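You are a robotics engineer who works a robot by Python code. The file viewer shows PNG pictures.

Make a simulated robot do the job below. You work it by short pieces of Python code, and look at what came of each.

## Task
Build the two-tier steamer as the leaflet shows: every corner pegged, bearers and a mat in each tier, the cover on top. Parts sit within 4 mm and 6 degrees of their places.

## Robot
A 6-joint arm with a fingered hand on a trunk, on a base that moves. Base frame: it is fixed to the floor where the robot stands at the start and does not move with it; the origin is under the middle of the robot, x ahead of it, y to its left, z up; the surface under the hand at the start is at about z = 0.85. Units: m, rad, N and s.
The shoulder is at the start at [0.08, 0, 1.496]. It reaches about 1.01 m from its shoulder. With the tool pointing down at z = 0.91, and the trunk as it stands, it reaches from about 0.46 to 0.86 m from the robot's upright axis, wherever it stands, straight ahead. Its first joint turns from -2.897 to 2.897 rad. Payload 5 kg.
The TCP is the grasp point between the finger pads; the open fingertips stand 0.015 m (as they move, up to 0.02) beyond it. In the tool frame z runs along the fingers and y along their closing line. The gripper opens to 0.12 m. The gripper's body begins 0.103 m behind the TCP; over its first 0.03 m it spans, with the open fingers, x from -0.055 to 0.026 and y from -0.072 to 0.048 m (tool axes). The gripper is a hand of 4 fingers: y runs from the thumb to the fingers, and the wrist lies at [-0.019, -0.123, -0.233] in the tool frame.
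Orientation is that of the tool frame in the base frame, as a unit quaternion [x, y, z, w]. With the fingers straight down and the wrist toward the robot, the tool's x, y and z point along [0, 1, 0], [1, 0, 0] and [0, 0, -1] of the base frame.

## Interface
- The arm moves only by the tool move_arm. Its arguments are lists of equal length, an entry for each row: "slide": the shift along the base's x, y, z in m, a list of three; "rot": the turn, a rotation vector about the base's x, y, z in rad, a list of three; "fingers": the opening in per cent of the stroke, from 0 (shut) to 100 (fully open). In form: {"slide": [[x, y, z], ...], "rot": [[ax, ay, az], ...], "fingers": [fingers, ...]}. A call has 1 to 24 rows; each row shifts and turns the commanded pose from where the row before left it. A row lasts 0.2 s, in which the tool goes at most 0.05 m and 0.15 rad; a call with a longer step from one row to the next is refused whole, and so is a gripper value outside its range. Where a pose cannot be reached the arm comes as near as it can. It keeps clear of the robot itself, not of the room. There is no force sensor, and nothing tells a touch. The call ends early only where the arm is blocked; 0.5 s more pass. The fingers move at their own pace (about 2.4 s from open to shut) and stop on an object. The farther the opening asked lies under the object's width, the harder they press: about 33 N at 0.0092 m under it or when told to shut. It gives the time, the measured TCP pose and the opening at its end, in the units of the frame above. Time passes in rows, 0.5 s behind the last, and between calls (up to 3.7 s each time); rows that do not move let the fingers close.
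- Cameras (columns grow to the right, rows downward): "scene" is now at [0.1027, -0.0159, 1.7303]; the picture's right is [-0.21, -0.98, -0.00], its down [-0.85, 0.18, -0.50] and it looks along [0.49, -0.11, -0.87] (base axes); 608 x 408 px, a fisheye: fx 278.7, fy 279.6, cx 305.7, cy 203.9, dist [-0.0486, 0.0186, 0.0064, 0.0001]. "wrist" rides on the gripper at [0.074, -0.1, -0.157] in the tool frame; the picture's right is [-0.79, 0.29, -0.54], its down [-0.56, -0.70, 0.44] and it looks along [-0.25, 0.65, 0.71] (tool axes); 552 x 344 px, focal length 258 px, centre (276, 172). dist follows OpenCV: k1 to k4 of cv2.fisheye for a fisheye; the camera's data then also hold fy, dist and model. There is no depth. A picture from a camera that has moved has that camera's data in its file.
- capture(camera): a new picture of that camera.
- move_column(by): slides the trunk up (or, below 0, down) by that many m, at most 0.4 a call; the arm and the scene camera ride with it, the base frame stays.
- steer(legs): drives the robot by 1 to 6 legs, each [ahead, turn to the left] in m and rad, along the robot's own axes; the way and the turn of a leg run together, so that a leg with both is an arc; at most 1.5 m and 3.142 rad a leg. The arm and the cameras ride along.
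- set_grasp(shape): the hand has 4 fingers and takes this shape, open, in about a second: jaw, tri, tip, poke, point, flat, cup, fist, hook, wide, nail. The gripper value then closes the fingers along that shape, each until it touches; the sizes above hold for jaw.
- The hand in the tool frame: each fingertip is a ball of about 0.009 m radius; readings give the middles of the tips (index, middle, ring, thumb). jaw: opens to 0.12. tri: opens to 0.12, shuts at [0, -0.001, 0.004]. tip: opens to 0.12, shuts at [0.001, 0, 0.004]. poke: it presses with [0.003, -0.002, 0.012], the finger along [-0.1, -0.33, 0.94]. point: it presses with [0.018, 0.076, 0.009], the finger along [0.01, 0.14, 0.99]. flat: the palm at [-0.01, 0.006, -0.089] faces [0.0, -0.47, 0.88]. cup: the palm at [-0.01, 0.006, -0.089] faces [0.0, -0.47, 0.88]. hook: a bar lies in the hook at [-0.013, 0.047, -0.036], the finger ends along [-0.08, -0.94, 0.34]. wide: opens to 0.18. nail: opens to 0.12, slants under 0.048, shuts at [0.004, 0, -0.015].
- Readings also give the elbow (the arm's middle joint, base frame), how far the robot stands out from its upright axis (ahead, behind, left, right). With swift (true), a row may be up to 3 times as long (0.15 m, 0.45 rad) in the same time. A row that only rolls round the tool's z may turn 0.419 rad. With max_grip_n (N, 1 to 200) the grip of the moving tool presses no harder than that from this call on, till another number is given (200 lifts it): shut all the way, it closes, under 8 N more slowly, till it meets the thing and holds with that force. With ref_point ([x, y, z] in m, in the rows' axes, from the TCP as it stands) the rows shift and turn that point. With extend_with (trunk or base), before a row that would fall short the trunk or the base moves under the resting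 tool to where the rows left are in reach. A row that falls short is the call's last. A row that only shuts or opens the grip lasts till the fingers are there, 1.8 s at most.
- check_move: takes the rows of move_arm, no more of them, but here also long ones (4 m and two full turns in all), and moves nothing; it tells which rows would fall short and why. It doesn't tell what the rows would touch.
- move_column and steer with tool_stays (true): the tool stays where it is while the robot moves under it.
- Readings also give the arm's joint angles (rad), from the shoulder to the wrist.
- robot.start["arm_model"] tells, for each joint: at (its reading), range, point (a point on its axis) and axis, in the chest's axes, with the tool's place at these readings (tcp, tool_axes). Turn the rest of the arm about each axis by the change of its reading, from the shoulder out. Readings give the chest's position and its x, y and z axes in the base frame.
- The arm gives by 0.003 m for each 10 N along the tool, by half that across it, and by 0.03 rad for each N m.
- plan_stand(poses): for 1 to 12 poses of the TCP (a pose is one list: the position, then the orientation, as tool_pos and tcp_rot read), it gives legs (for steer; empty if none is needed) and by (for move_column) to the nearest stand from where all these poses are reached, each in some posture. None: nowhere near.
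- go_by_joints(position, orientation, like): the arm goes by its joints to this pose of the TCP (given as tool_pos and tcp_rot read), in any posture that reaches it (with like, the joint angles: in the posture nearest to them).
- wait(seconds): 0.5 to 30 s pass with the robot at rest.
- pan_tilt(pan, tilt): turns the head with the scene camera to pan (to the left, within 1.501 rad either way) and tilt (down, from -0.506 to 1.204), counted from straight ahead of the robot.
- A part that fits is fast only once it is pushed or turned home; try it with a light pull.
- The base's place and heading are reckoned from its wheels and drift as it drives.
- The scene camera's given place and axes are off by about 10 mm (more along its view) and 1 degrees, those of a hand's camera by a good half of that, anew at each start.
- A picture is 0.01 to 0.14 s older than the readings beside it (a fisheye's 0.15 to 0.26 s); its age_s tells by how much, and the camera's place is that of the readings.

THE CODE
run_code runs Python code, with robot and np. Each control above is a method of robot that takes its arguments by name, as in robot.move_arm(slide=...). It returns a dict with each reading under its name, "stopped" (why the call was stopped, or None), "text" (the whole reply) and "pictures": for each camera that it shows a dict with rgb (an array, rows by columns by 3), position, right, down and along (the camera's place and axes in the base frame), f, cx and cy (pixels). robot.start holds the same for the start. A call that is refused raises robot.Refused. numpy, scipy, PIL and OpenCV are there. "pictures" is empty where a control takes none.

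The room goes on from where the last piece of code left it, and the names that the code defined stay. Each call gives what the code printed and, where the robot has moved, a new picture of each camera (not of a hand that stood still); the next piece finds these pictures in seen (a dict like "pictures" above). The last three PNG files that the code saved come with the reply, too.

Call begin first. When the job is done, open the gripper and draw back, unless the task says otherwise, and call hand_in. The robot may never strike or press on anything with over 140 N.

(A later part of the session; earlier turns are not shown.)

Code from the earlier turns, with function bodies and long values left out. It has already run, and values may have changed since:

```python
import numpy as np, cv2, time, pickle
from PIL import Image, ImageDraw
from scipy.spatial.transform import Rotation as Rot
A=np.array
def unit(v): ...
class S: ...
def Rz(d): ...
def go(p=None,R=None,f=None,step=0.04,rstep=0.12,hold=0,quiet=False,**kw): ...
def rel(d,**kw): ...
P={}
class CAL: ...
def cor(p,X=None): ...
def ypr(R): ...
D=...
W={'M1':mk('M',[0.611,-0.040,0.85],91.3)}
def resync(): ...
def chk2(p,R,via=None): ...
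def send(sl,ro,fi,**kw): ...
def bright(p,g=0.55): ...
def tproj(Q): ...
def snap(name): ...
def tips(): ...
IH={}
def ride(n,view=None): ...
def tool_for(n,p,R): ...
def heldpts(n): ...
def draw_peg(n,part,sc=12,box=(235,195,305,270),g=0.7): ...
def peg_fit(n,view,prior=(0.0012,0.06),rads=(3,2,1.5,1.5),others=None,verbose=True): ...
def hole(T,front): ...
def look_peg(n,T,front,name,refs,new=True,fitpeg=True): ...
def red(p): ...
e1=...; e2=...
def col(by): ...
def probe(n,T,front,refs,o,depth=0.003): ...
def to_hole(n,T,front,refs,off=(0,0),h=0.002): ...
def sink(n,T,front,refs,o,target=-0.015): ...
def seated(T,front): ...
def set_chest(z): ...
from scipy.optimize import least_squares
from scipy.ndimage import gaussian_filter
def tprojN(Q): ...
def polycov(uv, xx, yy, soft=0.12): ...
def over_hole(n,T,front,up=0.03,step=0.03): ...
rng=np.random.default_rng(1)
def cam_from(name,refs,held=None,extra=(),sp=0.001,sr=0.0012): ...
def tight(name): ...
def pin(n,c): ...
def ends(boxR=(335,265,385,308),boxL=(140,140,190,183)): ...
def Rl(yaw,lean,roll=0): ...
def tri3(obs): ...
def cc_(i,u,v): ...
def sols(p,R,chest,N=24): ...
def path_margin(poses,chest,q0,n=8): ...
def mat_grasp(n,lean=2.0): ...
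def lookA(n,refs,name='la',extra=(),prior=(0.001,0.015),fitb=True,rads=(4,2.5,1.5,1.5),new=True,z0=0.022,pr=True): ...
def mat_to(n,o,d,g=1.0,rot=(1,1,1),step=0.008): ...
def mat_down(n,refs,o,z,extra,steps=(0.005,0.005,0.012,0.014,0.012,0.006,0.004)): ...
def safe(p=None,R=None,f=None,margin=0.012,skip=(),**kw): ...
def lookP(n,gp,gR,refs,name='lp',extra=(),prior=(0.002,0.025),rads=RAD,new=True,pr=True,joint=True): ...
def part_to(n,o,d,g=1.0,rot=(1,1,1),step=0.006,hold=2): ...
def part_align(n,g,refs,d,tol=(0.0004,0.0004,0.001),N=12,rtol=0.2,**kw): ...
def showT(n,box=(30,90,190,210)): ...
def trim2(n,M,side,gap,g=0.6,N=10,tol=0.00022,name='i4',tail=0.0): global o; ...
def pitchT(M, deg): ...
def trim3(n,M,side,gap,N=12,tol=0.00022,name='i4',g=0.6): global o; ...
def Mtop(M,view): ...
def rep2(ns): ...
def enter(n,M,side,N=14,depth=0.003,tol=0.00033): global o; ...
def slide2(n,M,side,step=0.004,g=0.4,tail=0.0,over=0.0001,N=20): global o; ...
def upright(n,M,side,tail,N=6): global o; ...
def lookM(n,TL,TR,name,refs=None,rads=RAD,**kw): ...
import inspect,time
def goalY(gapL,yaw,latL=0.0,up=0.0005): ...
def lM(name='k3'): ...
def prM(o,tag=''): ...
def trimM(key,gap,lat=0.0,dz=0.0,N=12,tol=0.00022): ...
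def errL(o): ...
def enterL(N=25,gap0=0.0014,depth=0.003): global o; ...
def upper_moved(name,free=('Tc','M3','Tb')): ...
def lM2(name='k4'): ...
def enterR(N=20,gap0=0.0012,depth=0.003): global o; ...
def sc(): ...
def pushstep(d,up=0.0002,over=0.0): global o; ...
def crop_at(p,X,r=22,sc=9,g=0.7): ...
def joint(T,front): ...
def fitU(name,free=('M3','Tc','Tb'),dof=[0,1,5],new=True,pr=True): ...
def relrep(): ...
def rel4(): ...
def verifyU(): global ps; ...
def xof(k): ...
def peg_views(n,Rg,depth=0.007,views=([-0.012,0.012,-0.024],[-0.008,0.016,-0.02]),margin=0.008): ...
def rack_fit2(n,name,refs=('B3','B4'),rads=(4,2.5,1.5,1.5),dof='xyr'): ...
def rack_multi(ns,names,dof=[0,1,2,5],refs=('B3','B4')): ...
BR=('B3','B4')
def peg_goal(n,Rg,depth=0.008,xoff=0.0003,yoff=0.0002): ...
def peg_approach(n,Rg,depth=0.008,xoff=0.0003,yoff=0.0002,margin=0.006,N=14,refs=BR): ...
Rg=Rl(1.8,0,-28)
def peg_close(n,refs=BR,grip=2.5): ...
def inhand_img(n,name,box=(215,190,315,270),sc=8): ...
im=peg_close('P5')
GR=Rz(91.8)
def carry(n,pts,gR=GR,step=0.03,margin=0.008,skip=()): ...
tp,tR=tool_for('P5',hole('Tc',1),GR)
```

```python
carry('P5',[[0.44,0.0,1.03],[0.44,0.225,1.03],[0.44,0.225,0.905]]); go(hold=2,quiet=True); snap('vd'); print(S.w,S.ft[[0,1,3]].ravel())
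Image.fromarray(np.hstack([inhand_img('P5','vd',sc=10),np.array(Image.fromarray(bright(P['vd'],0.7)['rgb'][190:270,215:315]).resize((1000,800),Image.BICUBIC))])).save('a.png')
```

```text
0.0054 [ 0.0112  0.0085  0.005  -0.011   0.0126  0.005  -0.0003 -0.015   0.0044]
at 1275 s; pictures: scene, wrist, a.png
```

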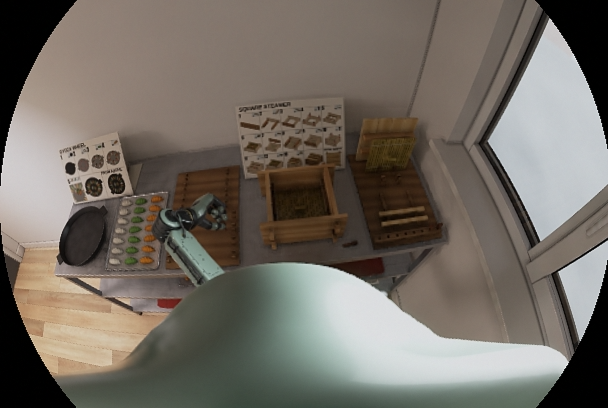

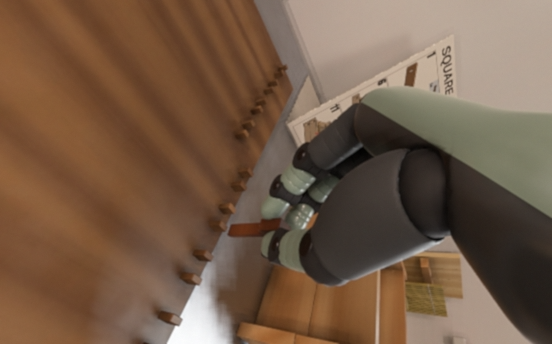

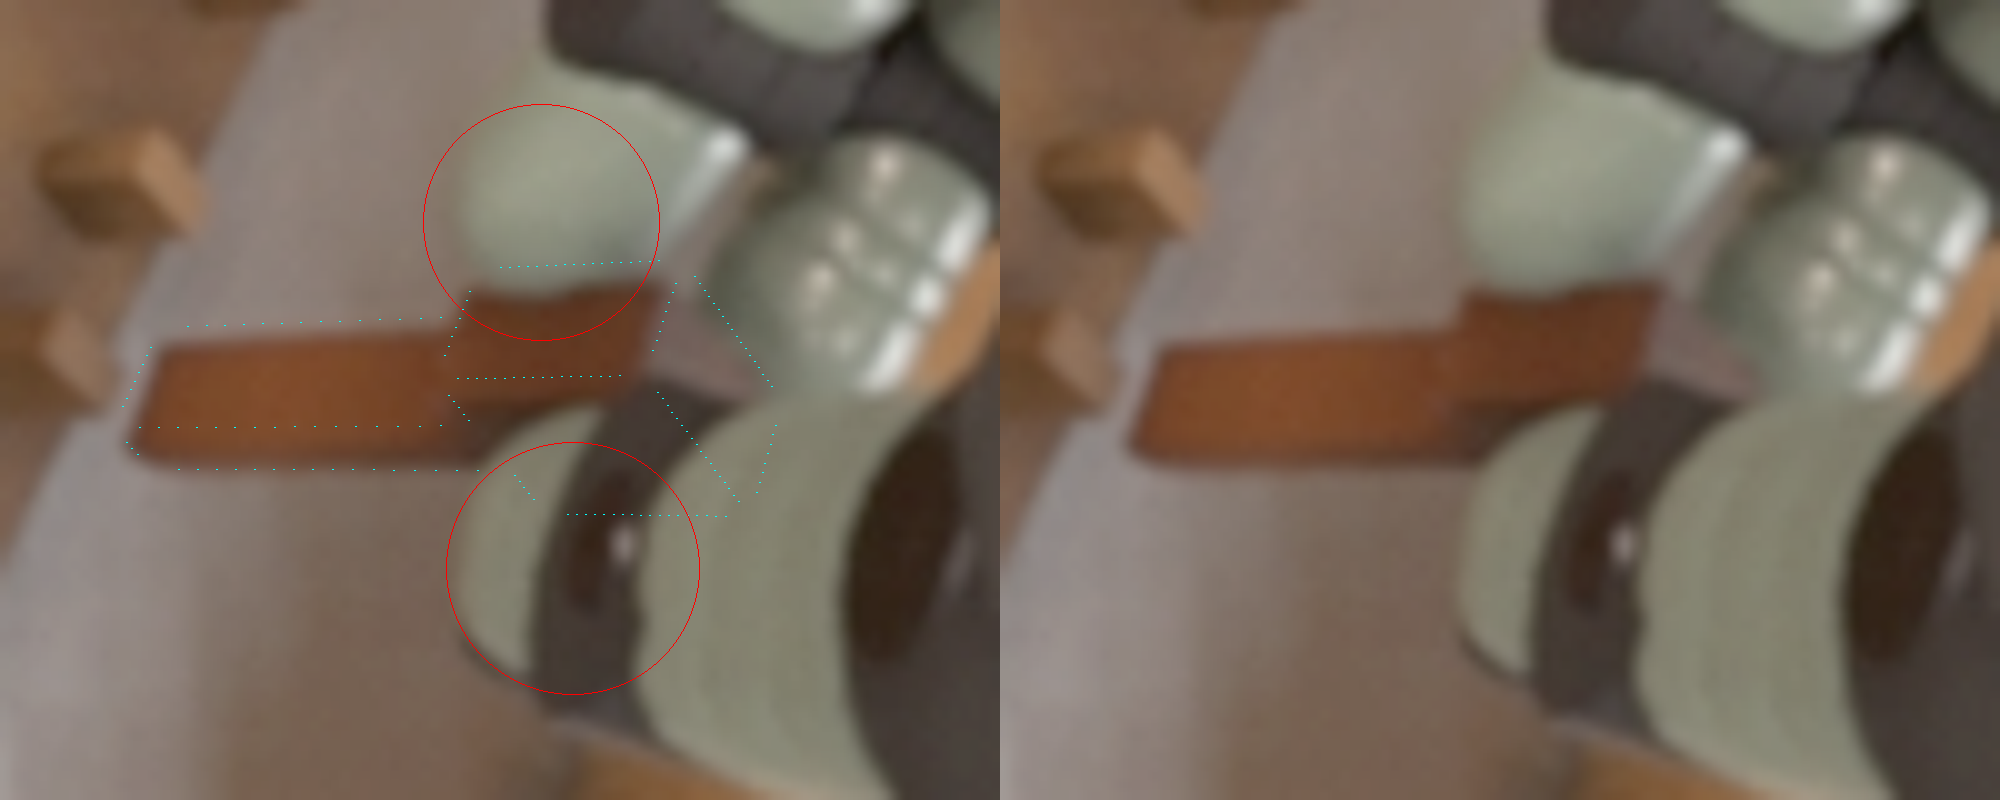

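```python
CAMT=lambda: CAL.MP+CAL.MR@CAL.X[:3]
def peg_faces(p,R):
    cam=CAMT(); out=[]
    for (a,b,z0,z1) in ((D['Sw']/2,D['St']/2,0,0.036),(D['Pw']/2,D['Pt']/2,0.036,0.054)):
        F=[]
        for nrm,V in [((1,0,0),[(a,-b,z0),(a,b,z0),(a,b,z1),(a,-b,z1)]),((-1,0,0),[(-a,-b,z0),(-a,b,z0),(-a,b,z1),(-a,-b,z1)]),((0,1,0),[(-a,b,z0),(a,b,z0),(a,b,z1),(-a,b,z1)]),((0,-1,0),[(-a,-b,z0),(a,-b,z0),(a,-b,z1),(-a,-b,z1)]),((0,0,1),[(-a,-b,z1),(a,-b,z1),(a,b,z1),(-a,b,z1)])]:
            if z1<0.04 and nrm[2]: continue
            V=A(V)@R.T+p; F.append((tprojN(V),(R@A(nrm,float))@(cam-V[0])>0,int(np.argmax(np.abs(nrm)))))
        out.append(F)
    return out
def fingermask(p,box,pad=2):
    x0,y0,x1,y1=box; a=cv2.GaussianBlur(p['rgb'].astype(np.float32),(0,0),0.6); yy,xx=np.mgrid[:344,:552]
    green=(a[...,1]-a[...,0])>-4; m=np.zeros((344,552),np.uint8); ft=p['ft']
    for t in ft[[0,1,3]]:
        u,s=tproj(t); m|=(green&(np.hypot(xx-u[0],yy-u[1])<0.009*s+5)).astype(np.uint8)
    def circ(Q,r): u,s=tproj(Q); an=np.linspace(0,6.28,24); return u+(r*s)*np.stack([np.cos(an),np.sin(an)],1)
    cv2.fillConvexPoly(m,cv2.convexHull(np.round(np.vstack([circ(ft[3]+[0,0.0005,-0.010],0.0098),circ(ft[3]+[0,-0.002,-0.035],0.012)])).astype(np.int32)),1)
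    m=cv2.morphologyEx(m,cv2.MORPH_CLOSE,np.ones((3,3),np.uint8))
    return (cv2.dilate(m,cv2.getStructuringElement(cv2.MORPH_ELLIPSE,(2*pad+1,2*pad+1)))>0)[y0:y1,x0:x1]
def rc_peg(name,ih,pri=(0.002,0.002,15,4,4),dsig=0.0005,head=True,verbose=True,rad=4):
    p=P[name]; rgb=p['rgb'].astype(float); ax=tprojN(A([ih[0],ih[0]+ih[1][:,2]*0.054])); K=3
    x0,y0=np.floor(ax.min(0)-[14,16]).astype(int); x1,y1=np.ceil(ax.max(0)+[12,14]).astype(int)
    yy,xx=np.mgrid[y0*K:y1*K,x0*K:x1*K].astype(float); xx=(xx+0.5)/K-0.5; yy=(yy+0.5)/K-0.5
    Y,X=np.mgrid[y0:y1,x0:x1]; I=(rgb[y0:y1,x0:x1]/255)**2.2; bad=fingermask(p,(x0,y0,x1,y1))
    ry=unit(ih[0]-CAMT()); e1=unit(np.cross(ry,ih[1][:,2])); e2=np.cross(ry,e1)
    def pose(x): return ih[0]+(e1*x[0]+e2*x[1]+ry*x[6])*1e-3, ih[1]@Rot.from_rotvec(np.radians([x[3],x[4],x[2]])).as_matrix()
    def layers(x):
        Fs,Fh=peg_faces(*pose(x)); L=[np.zeros_like(xx) for _ in range(5)]
        for uv,vis,k in Fh:
            if vis: L[2+k]+=polycov(uv,xx,yy,0.17)
        h=np.clip(L[2]+L[3]+L[4],0,1)
        for uv,vis,k in Fs:
            if vis: L[k]+=polycov(uv,xx,yy,0.17)*(1-h)
        return [gaussian_filter(l,abs(x[5])*K,mode='nearest').reshape(y1-y0,K,x1-x0,K).mean((1,3)) for l in L]
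    x=A([0,0,0,0,0,0.7,0],float); l=layers(x); e=unit(ax[1]-ax[0]); Ln=np.linalg.norm(ax[1]-ax[0])
    t=((X-ax[0,0])*e[0]+(Y-ax[0,1])*e[1])/Ln; tt=(-(X-ax[0,0])*e[1]+(Y-ax[0,1])*e[0])/10
    use=(cv2.dilate((sum(l)>0.4).astype(np.uint8),cv2.getStructuringElement(cv2.MORPH_ELLIPSE,(2*rad+1,2*rad+1)))>0)&~bad
    use&=(t<1.05) if head else (t<0.5)
    t=t-0.4; up=(tt<0)*1.0
    def res(x,out=False):
        l=layers(x); b=1-sum(l); M=np.stack([l[0],l[0]*t,l[1],l[1]*t,l[2],l[2]*t,l[3],l[4],b,b*t,b*tt,b*t*t,b*t*tt],-1)[use]
        c=np.linalg.solve(M.T@M+np.diag([1e-6,1e-3,1e-6,3e-2,1e-6,3e-2,1e-4,1e-4,1e-6,1e-3,1e-3,1e-2,1e-2]),M.T@I[use]); r=(np.clip(M@c,1e-3,9)**(1/2.2)-I[use]**(1/2.2))*255
        if out: return M@c,r,c
        return np.r_[r.ravel()/3.5,x[0]/pri[0]/1e3,x[1]/pri[1]/1e3,x[2]/pri[2],x[3]/pri[3],x[4]/pri[4],(x[5]-0.7)/0.3,10*(pose(x)[0]@S.dn-S.pegd)/dsig]
    hs=[.03,.03,.3,.2,.2,.02,.05]
    s=least_squares(res,x,x_scale=[0.2,0.2,2,1,1,0.1,0.3],loss='soft_l1',jac=lambda x: np.stack([(res(x+np.eye(7)[i]*h)-res(x-np.eye(7)[i]*h))/(2*h) for i,h in enumerate(hs)],1),max_nfev=25)
    m,r,c=res(s.x,True); sd=np.sqrt(np.diag(np.linalg.inv(s.jac.T@s.jac))); pp,R=pose(s.x)
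    if verbose: print(name,'rms %.2f'%r.std(),'tip',np.round(pp*1e3,2),'depth %.2f'%(pp@S.dn*1e3),'ypr world',np.round(ypr(cor(name)['tR']@R),1),'head',np.round((pp+R[:,2]*0.046)*1e3,1),'blur %.2f'%s.x[5],'sd',np.round(sd,2))
    J=I.copy(); J[use]=m; rc_peg.im=(np.clip(np.hstack([I,J,np.where(use[...,None],I,0)]),0,1)**(0.7/2.2)*255).astype(np.uint8); return pp,R
def show_rc(sc=8): im=rc_peg.im; Image.fromarray(im).resize((im.shape[1]*sc,im.shape[0]*sc),Image.NEAREST).save('b.png')
rel([0,-0.012,0],step=0.01,hold=2,quiet=True); snap('vd'); print(S.w,S.ft[[0,1,3]].ravel())
ih=IH['P5']
for k in range(3): ih=rc_peg('vd',ih)
show_rc(); IH['P5']=ih; Image.fromarray(inhand_img('P5','vd',sc=10)).save('a.png')
rc_peg('vd',ih,head=False);
```

```text
0.0054 [ 0.0112  0.0085  0.005  -0.011   0.0126  0.005  -0.0003 -0.015   0.0044]
vd rms 3.89 tip [19.49  2.15 51.98] depth 55.03 ypr world [101.9  -0.3   2. ] head [-2.2  3.8 11.4] blur 0.71 sd [0.02 0.02 0.35 0.1  0.13 0.02 0.43]
vd rms 3.88 tip [19.56  2.05 51.78] depth 54.88 ypr world [102.   -0.3   2. ] head [-2.1  3.7 11.2] blur 0.72 sd [0.02 0.02 0.35 0.09 0.13 0.02 0.42]
vd rms 3.88 tip [19.56  2.04 51.78] depth 54.88 ypr world [102.   -0.2   2. ] head [-2.1  3.7 11.2] blur 0.72 sd [0.02 0.02 0.35 0.09 0.13 0.02 0.42]
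vd rms 3.64 tip [19.19  2.53 52.53] depth 55.37 ypr world [102.6   4.2  -0.1] head [ 0.4  1.8 10.5] blur 0.69 sd [0.02 0.02 0.47 0.12 0.18 0.02 0.55]
at 1276 s; pictures: scene, wrist, b.png, a.png
```

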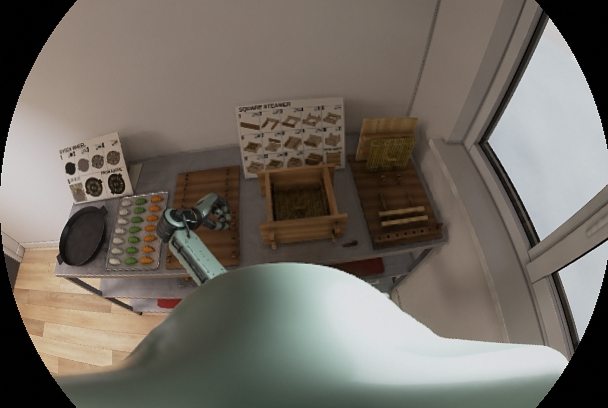

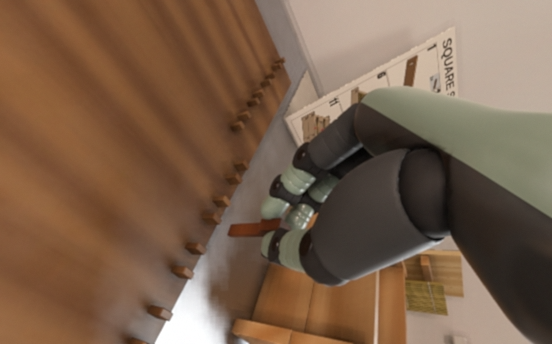

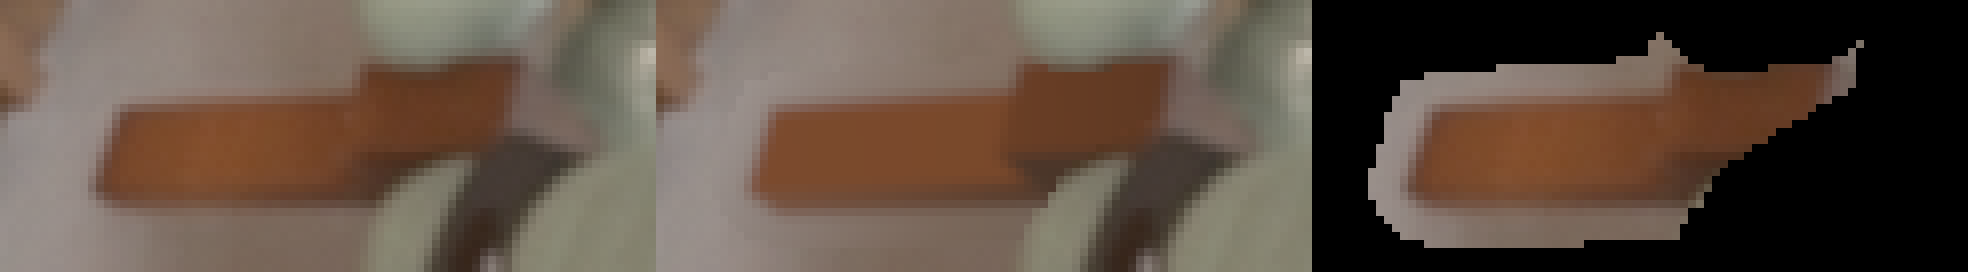

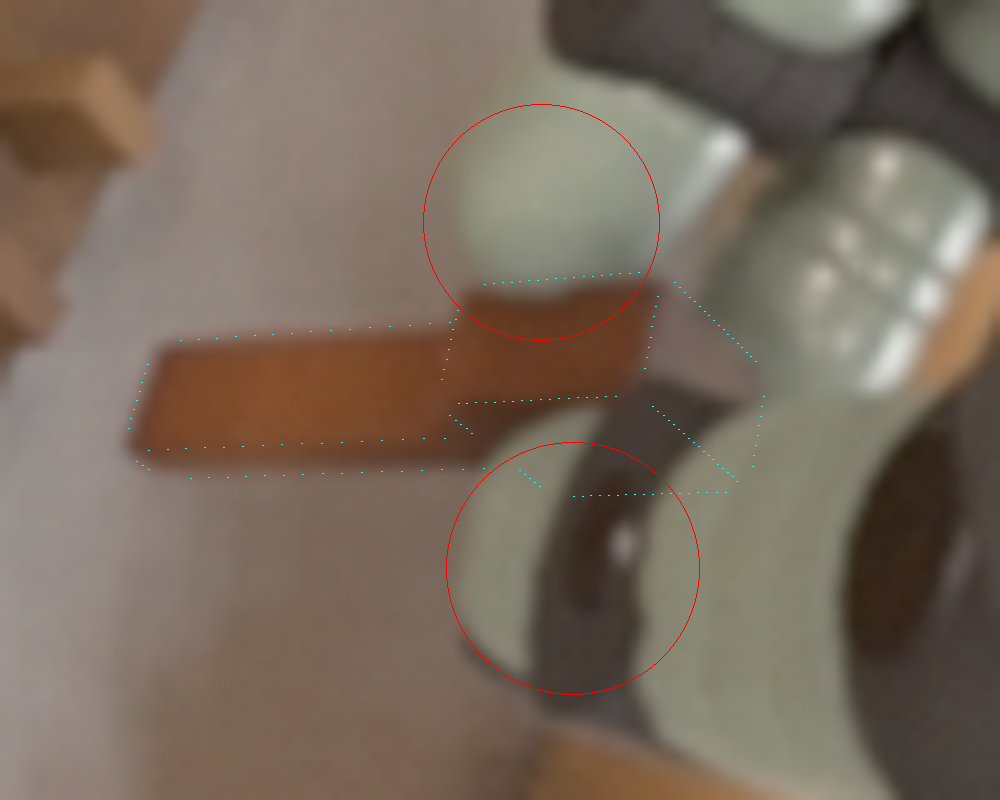

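```python
src=inspect.getsource(rc_peg)
src=src.replace("head=True,verbose=True,rad=4):","head=True,verbose=True,rad=4,gam=1.0):").replace("/255)**2.2","/255)**gam").replace("**(1/2.2)","**(1/gam)").replace("**(0.7/2.2)","**(0.7/gam)")
src=src.replace("def pose(x): return ih[0]+(e1*x[0]+e2*x[1]+ry*x[6])*1e-3, ih[1]@Rot.from_rotvec(np.radians([x[3],x[4],x[2]])).as_matrix()",
"def pose(x):\n        t_=ih[0]+(e1*x[0]+e2*x[1])*1e-3; r_=t_-CAMT(); t_=t_+r_*(S.pegd-t_@S.dn)/(r_@S.dn)\n        return t_, ih[1]@Rot.from_rotvec(np.radians([x[3],x[4],x[2]])).as_matrix()")
src=src.replace("10*(pose(x)[0]@S.dn-S.pegd)/dsig","x[6]")
src=src.replace("    ry=unit(ih[0]-CAMT())","    ry=unit(ih[0]-CAMT())")
RC_SRC=src; exec(src)
def set_pegd(n,d=None):
    if d is not None: S.pegd=d
    t=IH[n][0]; r=t-CAMT(); IH[n]=(t+r*(S.pegd-t@S.dn)/(r@S.dn),IH[n][1])
set_pegd('P5'); 
for gam in (2.2,1.5,1.0,0.7):
    ih=IH['P5']
    for k in range(2): ih=rc_peg('vd',ih,gam=gam,verbose=k==1)
    if gam==1.0: ih1=ih; show_rc()
IH['P5']=ih1; Image.fromarray(inhand_img('P5','vd',sc=10)).save('a.png')
peg_fit('P5','vd',prior=(0.001,0.05)); set_pegd('P5'); print(np.round(IH['P5'][0]*1e3,2)); IH['P5']=ih1
```

```text
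vd rms 4.20 tip [21.01 -0.88 45.77] depth 50.27 ypr world [104.3   1.4   1.4] head [ 0.5 -0.   4.6] blur 0.80 sd [0.02 0.02 0.41 0.09 0.07 0.02 1.  ]
vd rms 4.37 tip [20.77 -0.86 45.9 ] depth 50.27 ypr world [106.2   1.6   1.7] head [0.4 0.1 4.7] blur 0.81 sd [0.02 0.03 0.41 0.09 0.08 0.02 1.  ]
vd rms 4.55 tip [20.59 -0.89 46.  ] depth 50.27 ypr world [107.2   1.7   1.9] head [0.4 0.2 4.7] blur 0.79 sd [0.02 0.03 0.42 0.1  0.08 0.02 1.  ]
vd rms 4.68 tip [20.47 -0.88 46.06] depth 50.27 ypr world [107.8   1.8   1.9] head [0.4 0.2 4.7] blur 0.77 sd [0.02 0.03 0.4  0.1  0.09 0.02 1.  ]
   peg med 0.29 n 63 tip [21.  -0.2 46.2] head [-0.  -0.3  4.2] world ypr [105.2   1.6   0.3] uv tip [230.59 230.15]
[21.15 -0.48 45.7 ]
at 1276 s; pictures: b.png, a.png
```

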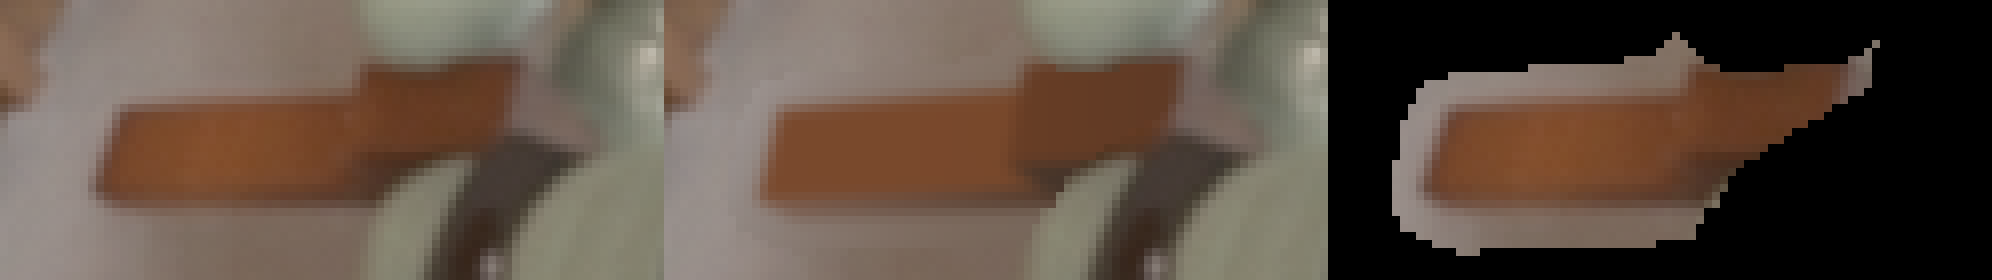

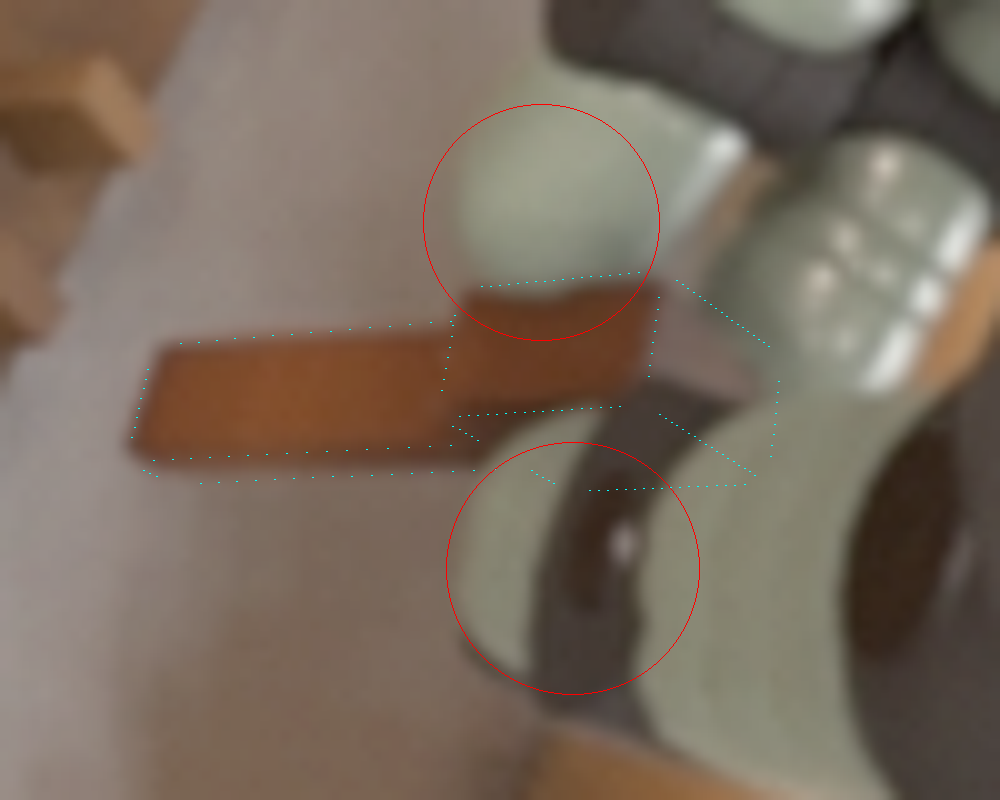

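```python
def peg_faces(p,R,sh=0.0):
    cam=CAMT(); out=[]
    for (a,b,z0,z1) in ((D['Sw']/2-sh,D['St']/2-sh,sh,0.036+sh),(D['Pw']/2-sh,D['Pt']/2-sh,0.036+sh,0.054-sh)):
        F=[]
        for nrm,V in [((1,0,0),[(a,-b,z0),(a,b,z0),(a,b,z1),(a,-b,z1)]),((-1,0,0),[(-a,-b,z0),(-a,b,z0),(-a,b,z1),(-a,-b,z1)]),((0,1,0),[(-a,b,z0),(a,b,z0),(a,b,z1),(-a,b,z1)]),((0,-1,0),[(-a,-b,z0),(a,-b,z0),(a,-b,z1),(-a,-b,z1)]),((0,0,1),[(-a,-b,z1),(a,-b,z1),(a,b,z1),(-a,b,z1)])]:
            if z1<0.04 and nrm[2]: continue
            V=A(V)@R.T+p; F.append((tprojN(V),(R@A(nrm,float))@(cam-V[0])>0,int(np.argmax(np.abs(nrm)))))
        out.append(F)
    return out
src=RC_SRC.replace("Fs,Fh=peg_faces(*pose(x))","Fs,Fh=peg_faces(*pose(x),sh=x[6]*1e-3)").replace("x=A([0,0,0,0,0,0.7,0],float)","x=A([0,0,0,0,0,0.7,0.4],float)").replace("'blur %.2f'%s.x[5]","'blur %.2f shrink %.2f'%(s.x[5],s.x[6])")
RC_SRC=src; exec(src)
ih0=(IH['P5'][0],IH['P5'][1]@Rz(-5))
for gam in (2.2,1.0):
    ih=ih0
    for k in range(2): ih=rc_peg('vd',ih,gam=gam,verbose=k==1)
    if gam==2.2: ih2=ih
    if gam==1.0: ih1=ih; show_rc()
IH['P5']=ih1; Image.fromarray(inhand_img('P5','vd',sc=10)).save('a.png')
```

```text
vd rms 3.84 tip [21.4  -1.03 45.57] depth 50.27 ypr world [101.9   1.4   1.1] head [ 0.8 -0.4  4.4] blur 0.68 shrink 0.21 sd [0.02 0.02 0.32 0.07 0.07 0.02 0.01]
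vd rms 3.92 tip [21.33 -1.   45.6 ] depth 50.27 ypr world [102.3   1.7   0.9] head [ 0.9 -0.6  4.4] blur 0.72 shrink 0.34 sd [0.02 0.03 0.35 0.08 0.07 0.02 0.01]
at 1276 s; pictures: b.png, a.png
```

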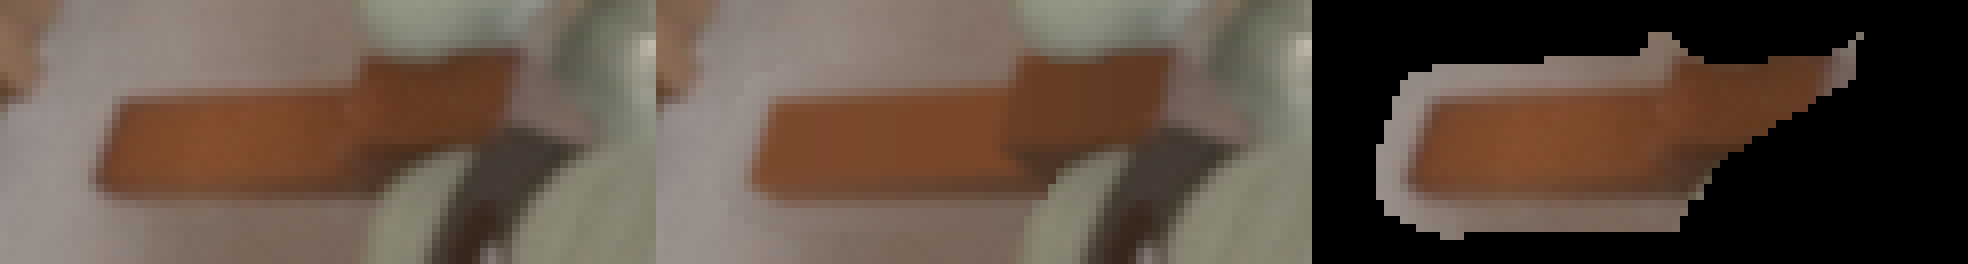

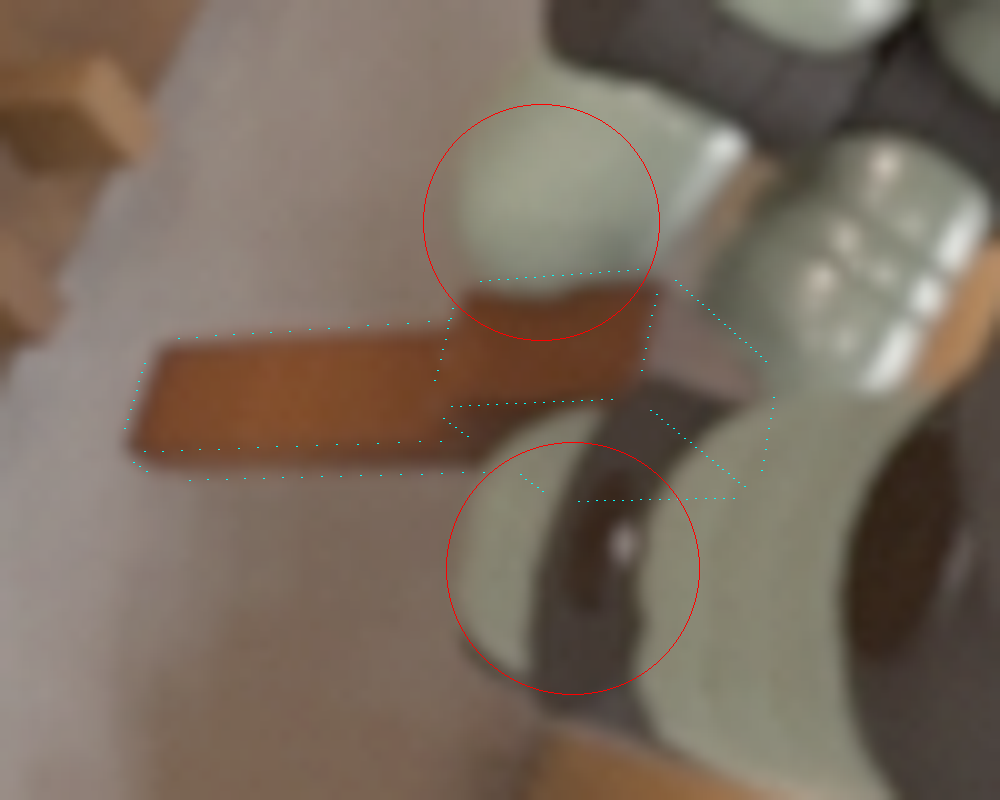

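```python
def peg_patch(n,name):
    Fs,Fh=peg_faces(*IH[n],sh=0.0006); m=np.zeros((344,552),np.uint8); K=16
    for uv,vis,k in Fh:
        if vis: cv2.fillConvexPoly(m,np.round(uv*K).astype(np.int32),1,shift=4)
    m=cv2.erode(m,np.ones((2,2),np.uint8))>0
    m&=~fingermask(P[name],(0,0,552,344),pad=1); S.pm=m; return m.sum()
def patch_shift(a,b,box=None):
    g=lambda p: cv2.GaussianBlur(np.dstack([red(p)*120,np.log(p['rgb'].astype(np.float32).mean(2)+10)*60]),(0,0),0.7)
    ga,gb=g(a),g(b); m=S.pm; ys,xs=np.nonzero(m); x0,y0,x1,y1=xs.min(),ys.min(),xs.max()+1,ys.max()+1; m=m[y0:y1,x0:x1]; yy,xx=np.mgrid[y0:y1,x0:x1].astype(np.float32)
    s=np.zeros(2); T=ga[y0:y1,x0:x1]; gx=cv2.Sobel(ga,cv2.CV_32F,1,0)[y0:y1,x0:x1]/8; gy=cv2.Sobel(ga,cv2.CV_32F,0,1)[y0:y1,x0:x1]/8
    J=np.c_[gx[m].ravel(),gy[m].ravel(),np.tile([1,0],m.sum()),np.tile([0,1],m.sum())]
    for it in range(12):
        I=cv2.remap(gb,xx+np.float32(s[0]),yy+np.float32(s[1]),cv2.INTER_LINEAR); e=(T-I)[m].ravel(); w=1/np.sqrt(1+(e/6)**2)
        s+=np.linalg.lstsq(J*w[:,None],e*w,rcond=None)[0][:2]
    return s
print(peg_patch('P5','vd'),patch_shift(P['vc'],P['vd']))
carry('P5',[[0.42,0.20,0.96],[0.38,0.16,1.01]])
over_hole('P5','Tc',True,up=0.032)
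RU=('M3','M4','Tb','Tc','M2','Td')
o=look_peg('P5','Tc',True,'th',RU,fitpeg=False); print(patch_shift(P['vd'],P['th']),S.ft[[0,1,3]].ravel())
def show_p(n,refs=RU,box=(190,185,310,280),sc=9,fn='a.png'):
    Wv={k:W[k] for k in refs}; Wv[n]=W[n]; Image.fromarray(draw_peg(S.pv,Wv,sc=sc,box=box)).save(fn)
show_p('P5'); show_p('P5',box=(40,40,420,344),sc=3,fn='b.png')
```

```text
236 [-0.596   0.2941]
   th med 0.21 dcam [-1.3 -1.8 -1.4] | tip-hole [-5.03  0.13 33.39] along sight [ 10.46 -32.93] ypr [0.  0.1 0.1] n 0 tip in hand [21.3 -1.  45.6] tool-cmd [0.1 0.1 1.4]
[-0.8214  0.1724] [ 0.0112  0.0085  0.005  -0.011   0.0126  0.005  -0.0003 -0.015   0.0044]
at 1280 s; pictures: scene, wrist, a.png, b.png
```

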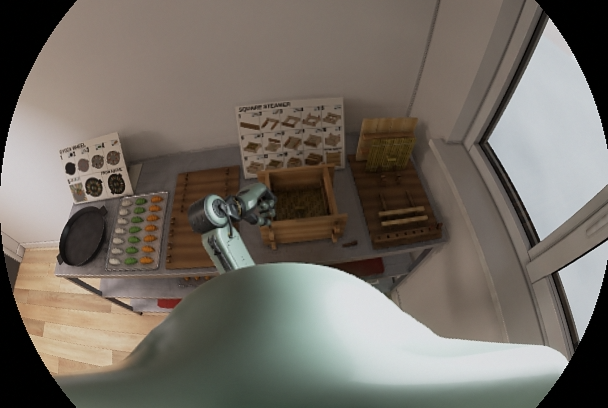

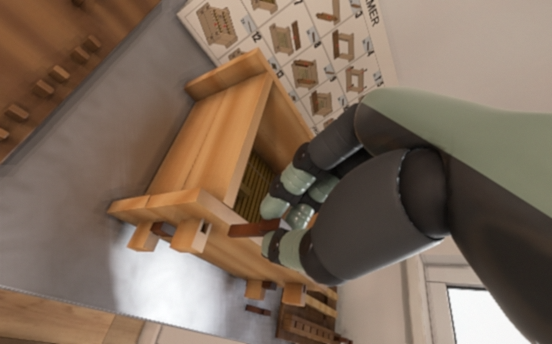

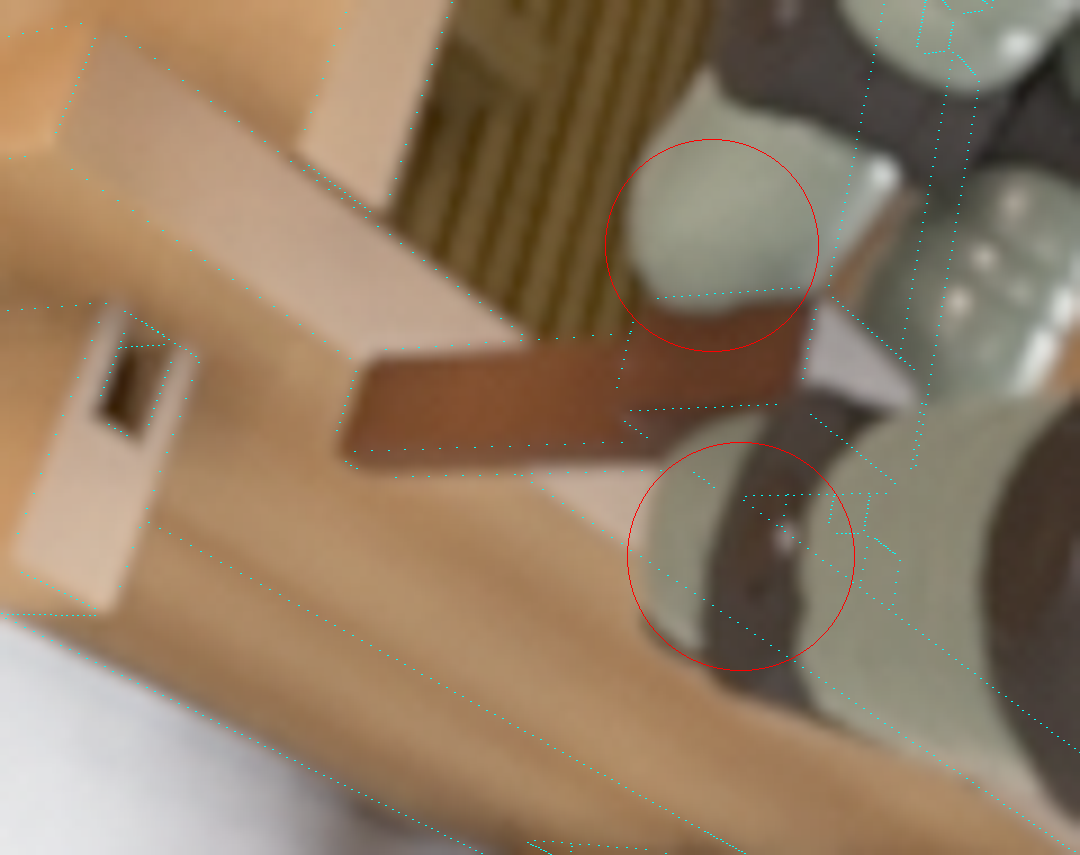

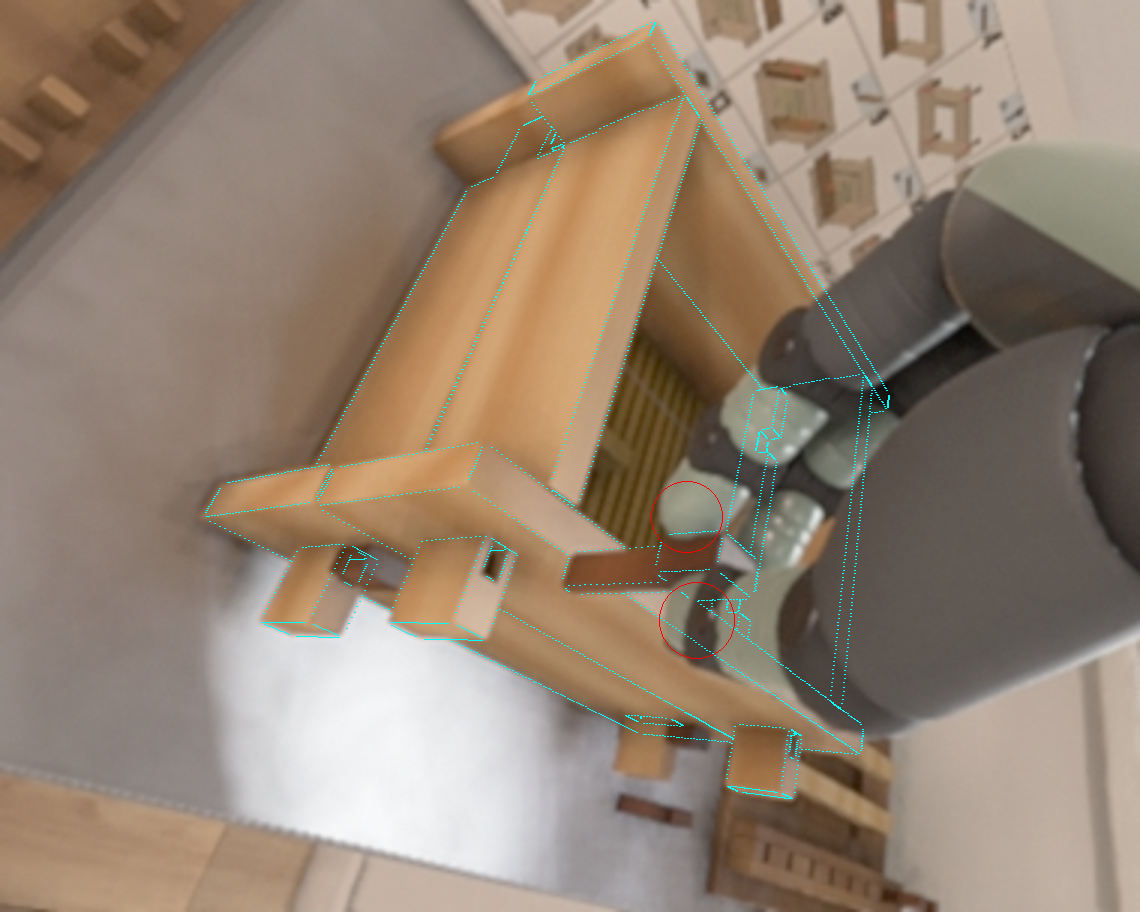

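```python
o=to_hole('P5','Tc',True,RU,off=(-0.00015,0)); print(S.ft[[0,1,3]].ravel(),patch_shift(P['th'],P['al']))
def show_h(n,box=(212,205,292,255),sc=12,refs=RU,fn='a.png'):
    Wv={k:W[k] for k in refs}; Wv[n]=W[n]; a=draw_peg(S.pv,Wv,sc=sc,box=box); b=np.array(Image.fromarray(bright(S.pv,0.7)['rgb'][box[1]:box[3],box[0]:box[2]]).resize((a.shape[1],a.shape[0]),Image.BICUBIC))
    Image.fromarray(np.vstack([a,b])).save(fn)
show_h('P5')
```

```text
aligned after 10 tip-hole [-0.44  0.11  2.32] ypr [0.  0.1 0.1]
[ 0.0112  0.0085  0.005  -0.011   0.0126  0.005  -0.0003 -0.015   0.0044] [0.0825 0.0775]
at 1287 s; pictures: scene, wrist, a.png
```

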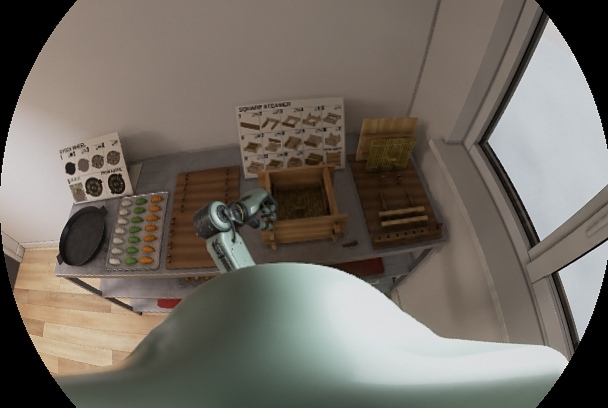

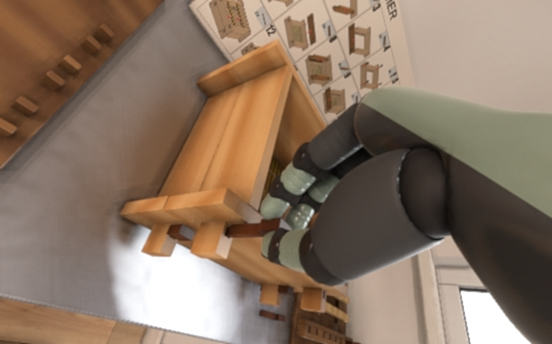

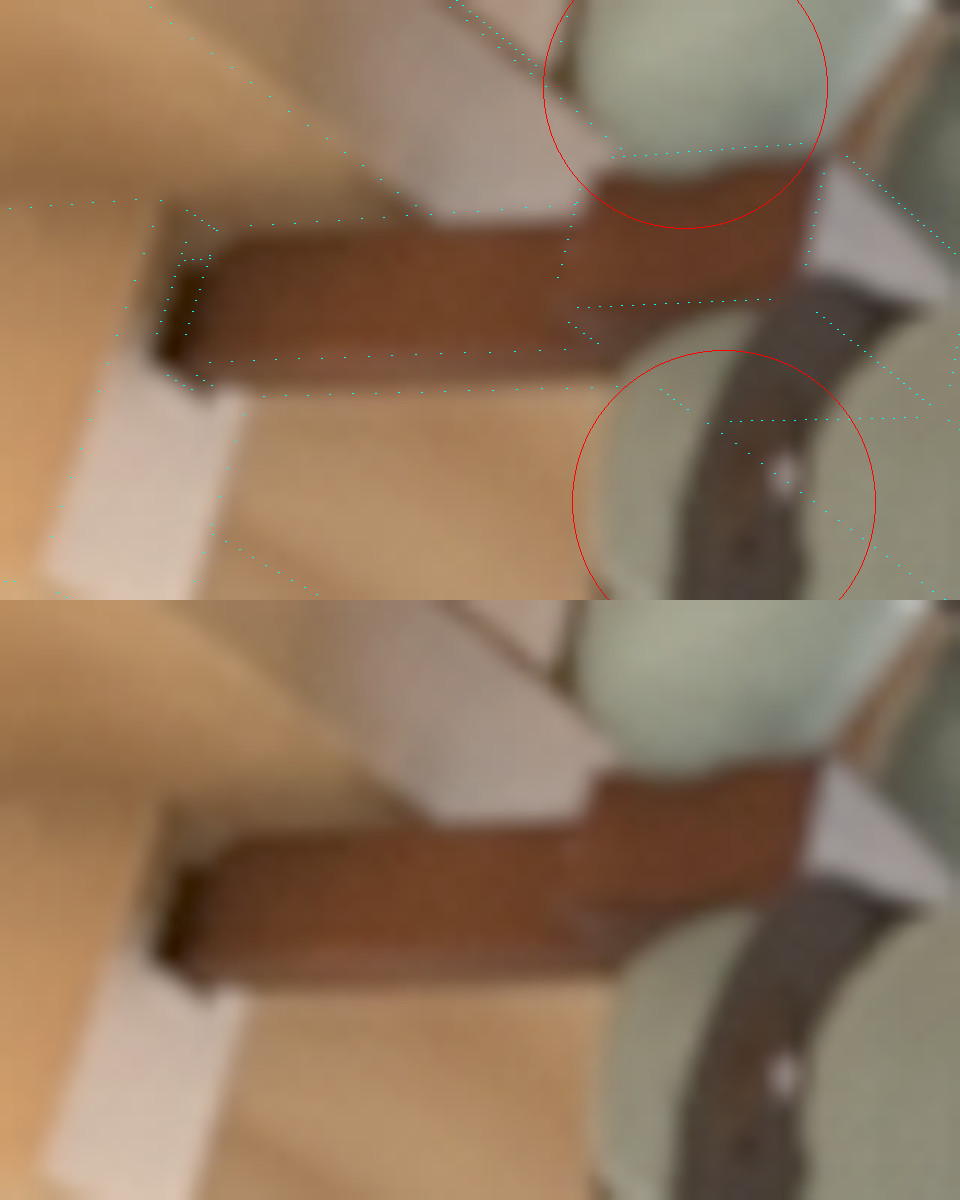

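```python
ok,o=probe('P5','Tc',True,RU,o); print(ok); show_h('P5')
```

```text
down: tip-hole [-0.23  0.44 -0.93] shift [-0.09  0.01] w 0.0054
   down: tip-hole [-0.35  0.42 -2.21] shift [-0.04 -0.06] w 0.0054
   down: tip-hole [ 0.1   0.3  -4.39] shift [-0.08  0.02] w 0.0054
True
at 1289 s; pictures: scene, wrist, a.png
```

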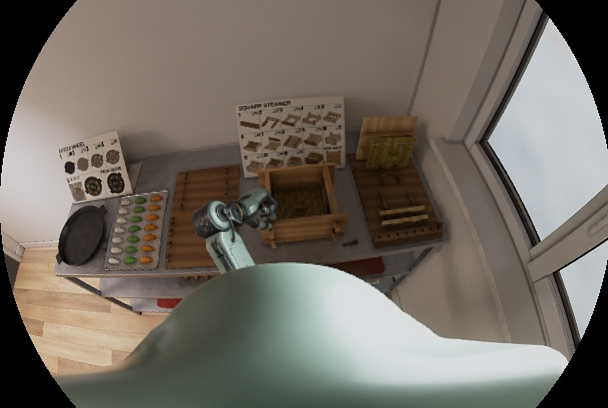

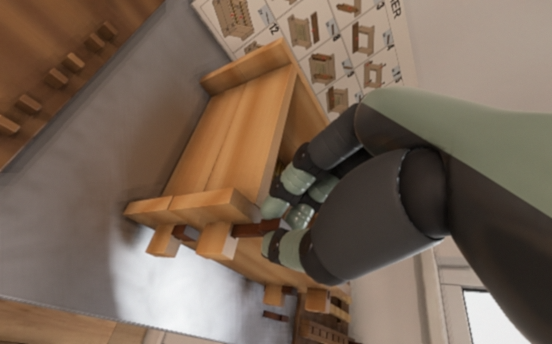

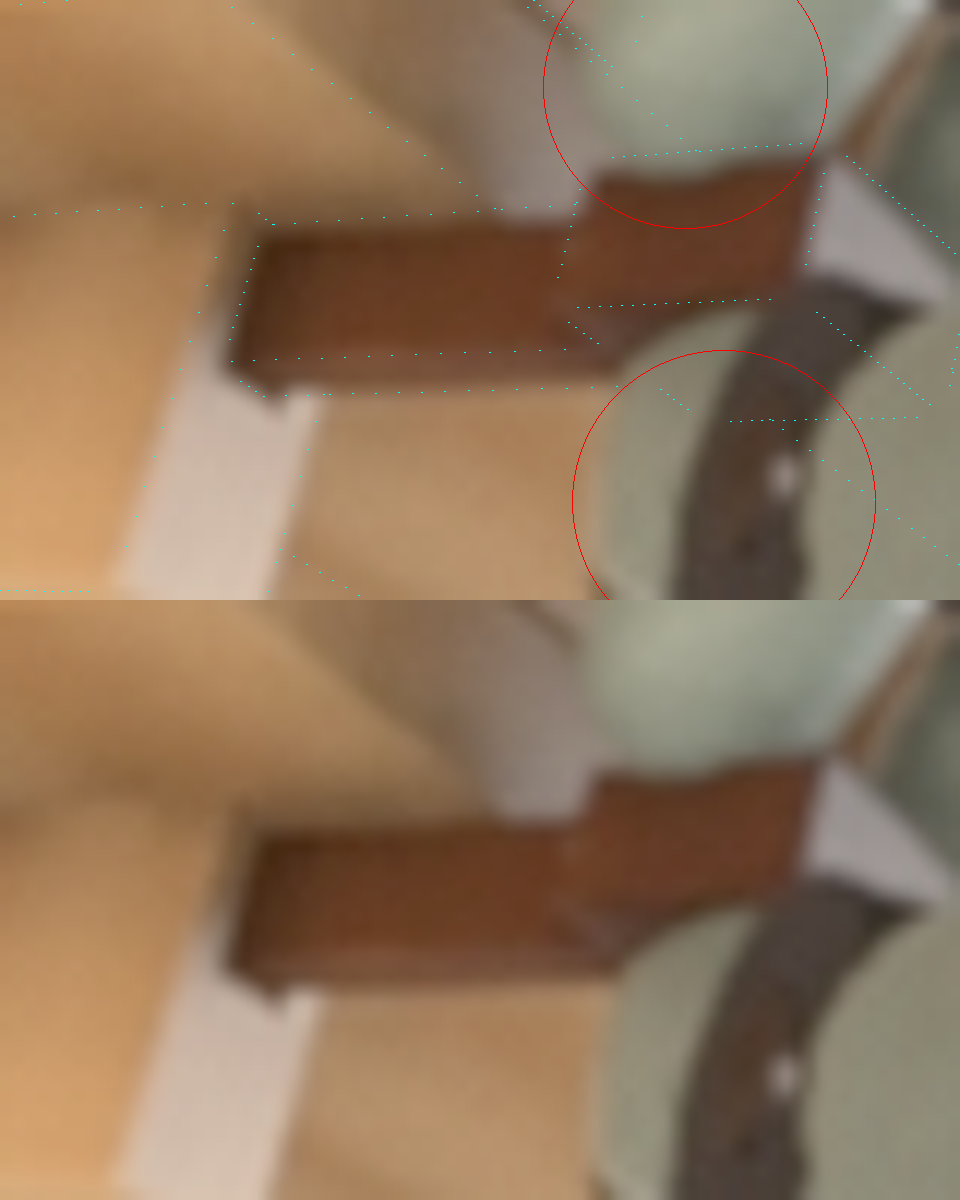

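```python
print('index over board',(tips()[0,2]-0.009-0.9907)*1e3, np.round((S.tp+S.tR@S.ft[0])[2]*1e3-9-990.7,1))
o=sink('P5','Tc',True,RU,o,target=-0.0112)
print(np.round((S.tp+S.tR@S.ft[0])[2]*1e3-9-990.7,1))
def let_go(n,T,front,refs=RU):
    send([[0,0,0]]*4,[[0,0,0]]*4,[18]*4); S.held=None; IH.pop(n,None); W[n]=seated(T,front)
    col(0.02); snap('lg'); tight('lg'); q,Wr=cam_from('lg',refs); Wr[n]=W[n]; S.pv=q; S.Wr=Wr
if o['d'][2]<-0.009: let_go('P5','Tc',True); show_h('P5',box=(170,195,290,265),sc=8)
```

```text
index over board 8.786895425882735 7.5
   sink: tip-hole [ 0.03 -0.11 -8.23] shift [-0.05 -0.05] lowest tip over board 4.5
   sink: tip-hole [  0.2   -0.2  -10.75] shift [-0.09 -0.01] lowest tip over board 2.2
1.2
at 1293 s; pictures: scene, wrist, a.png
```

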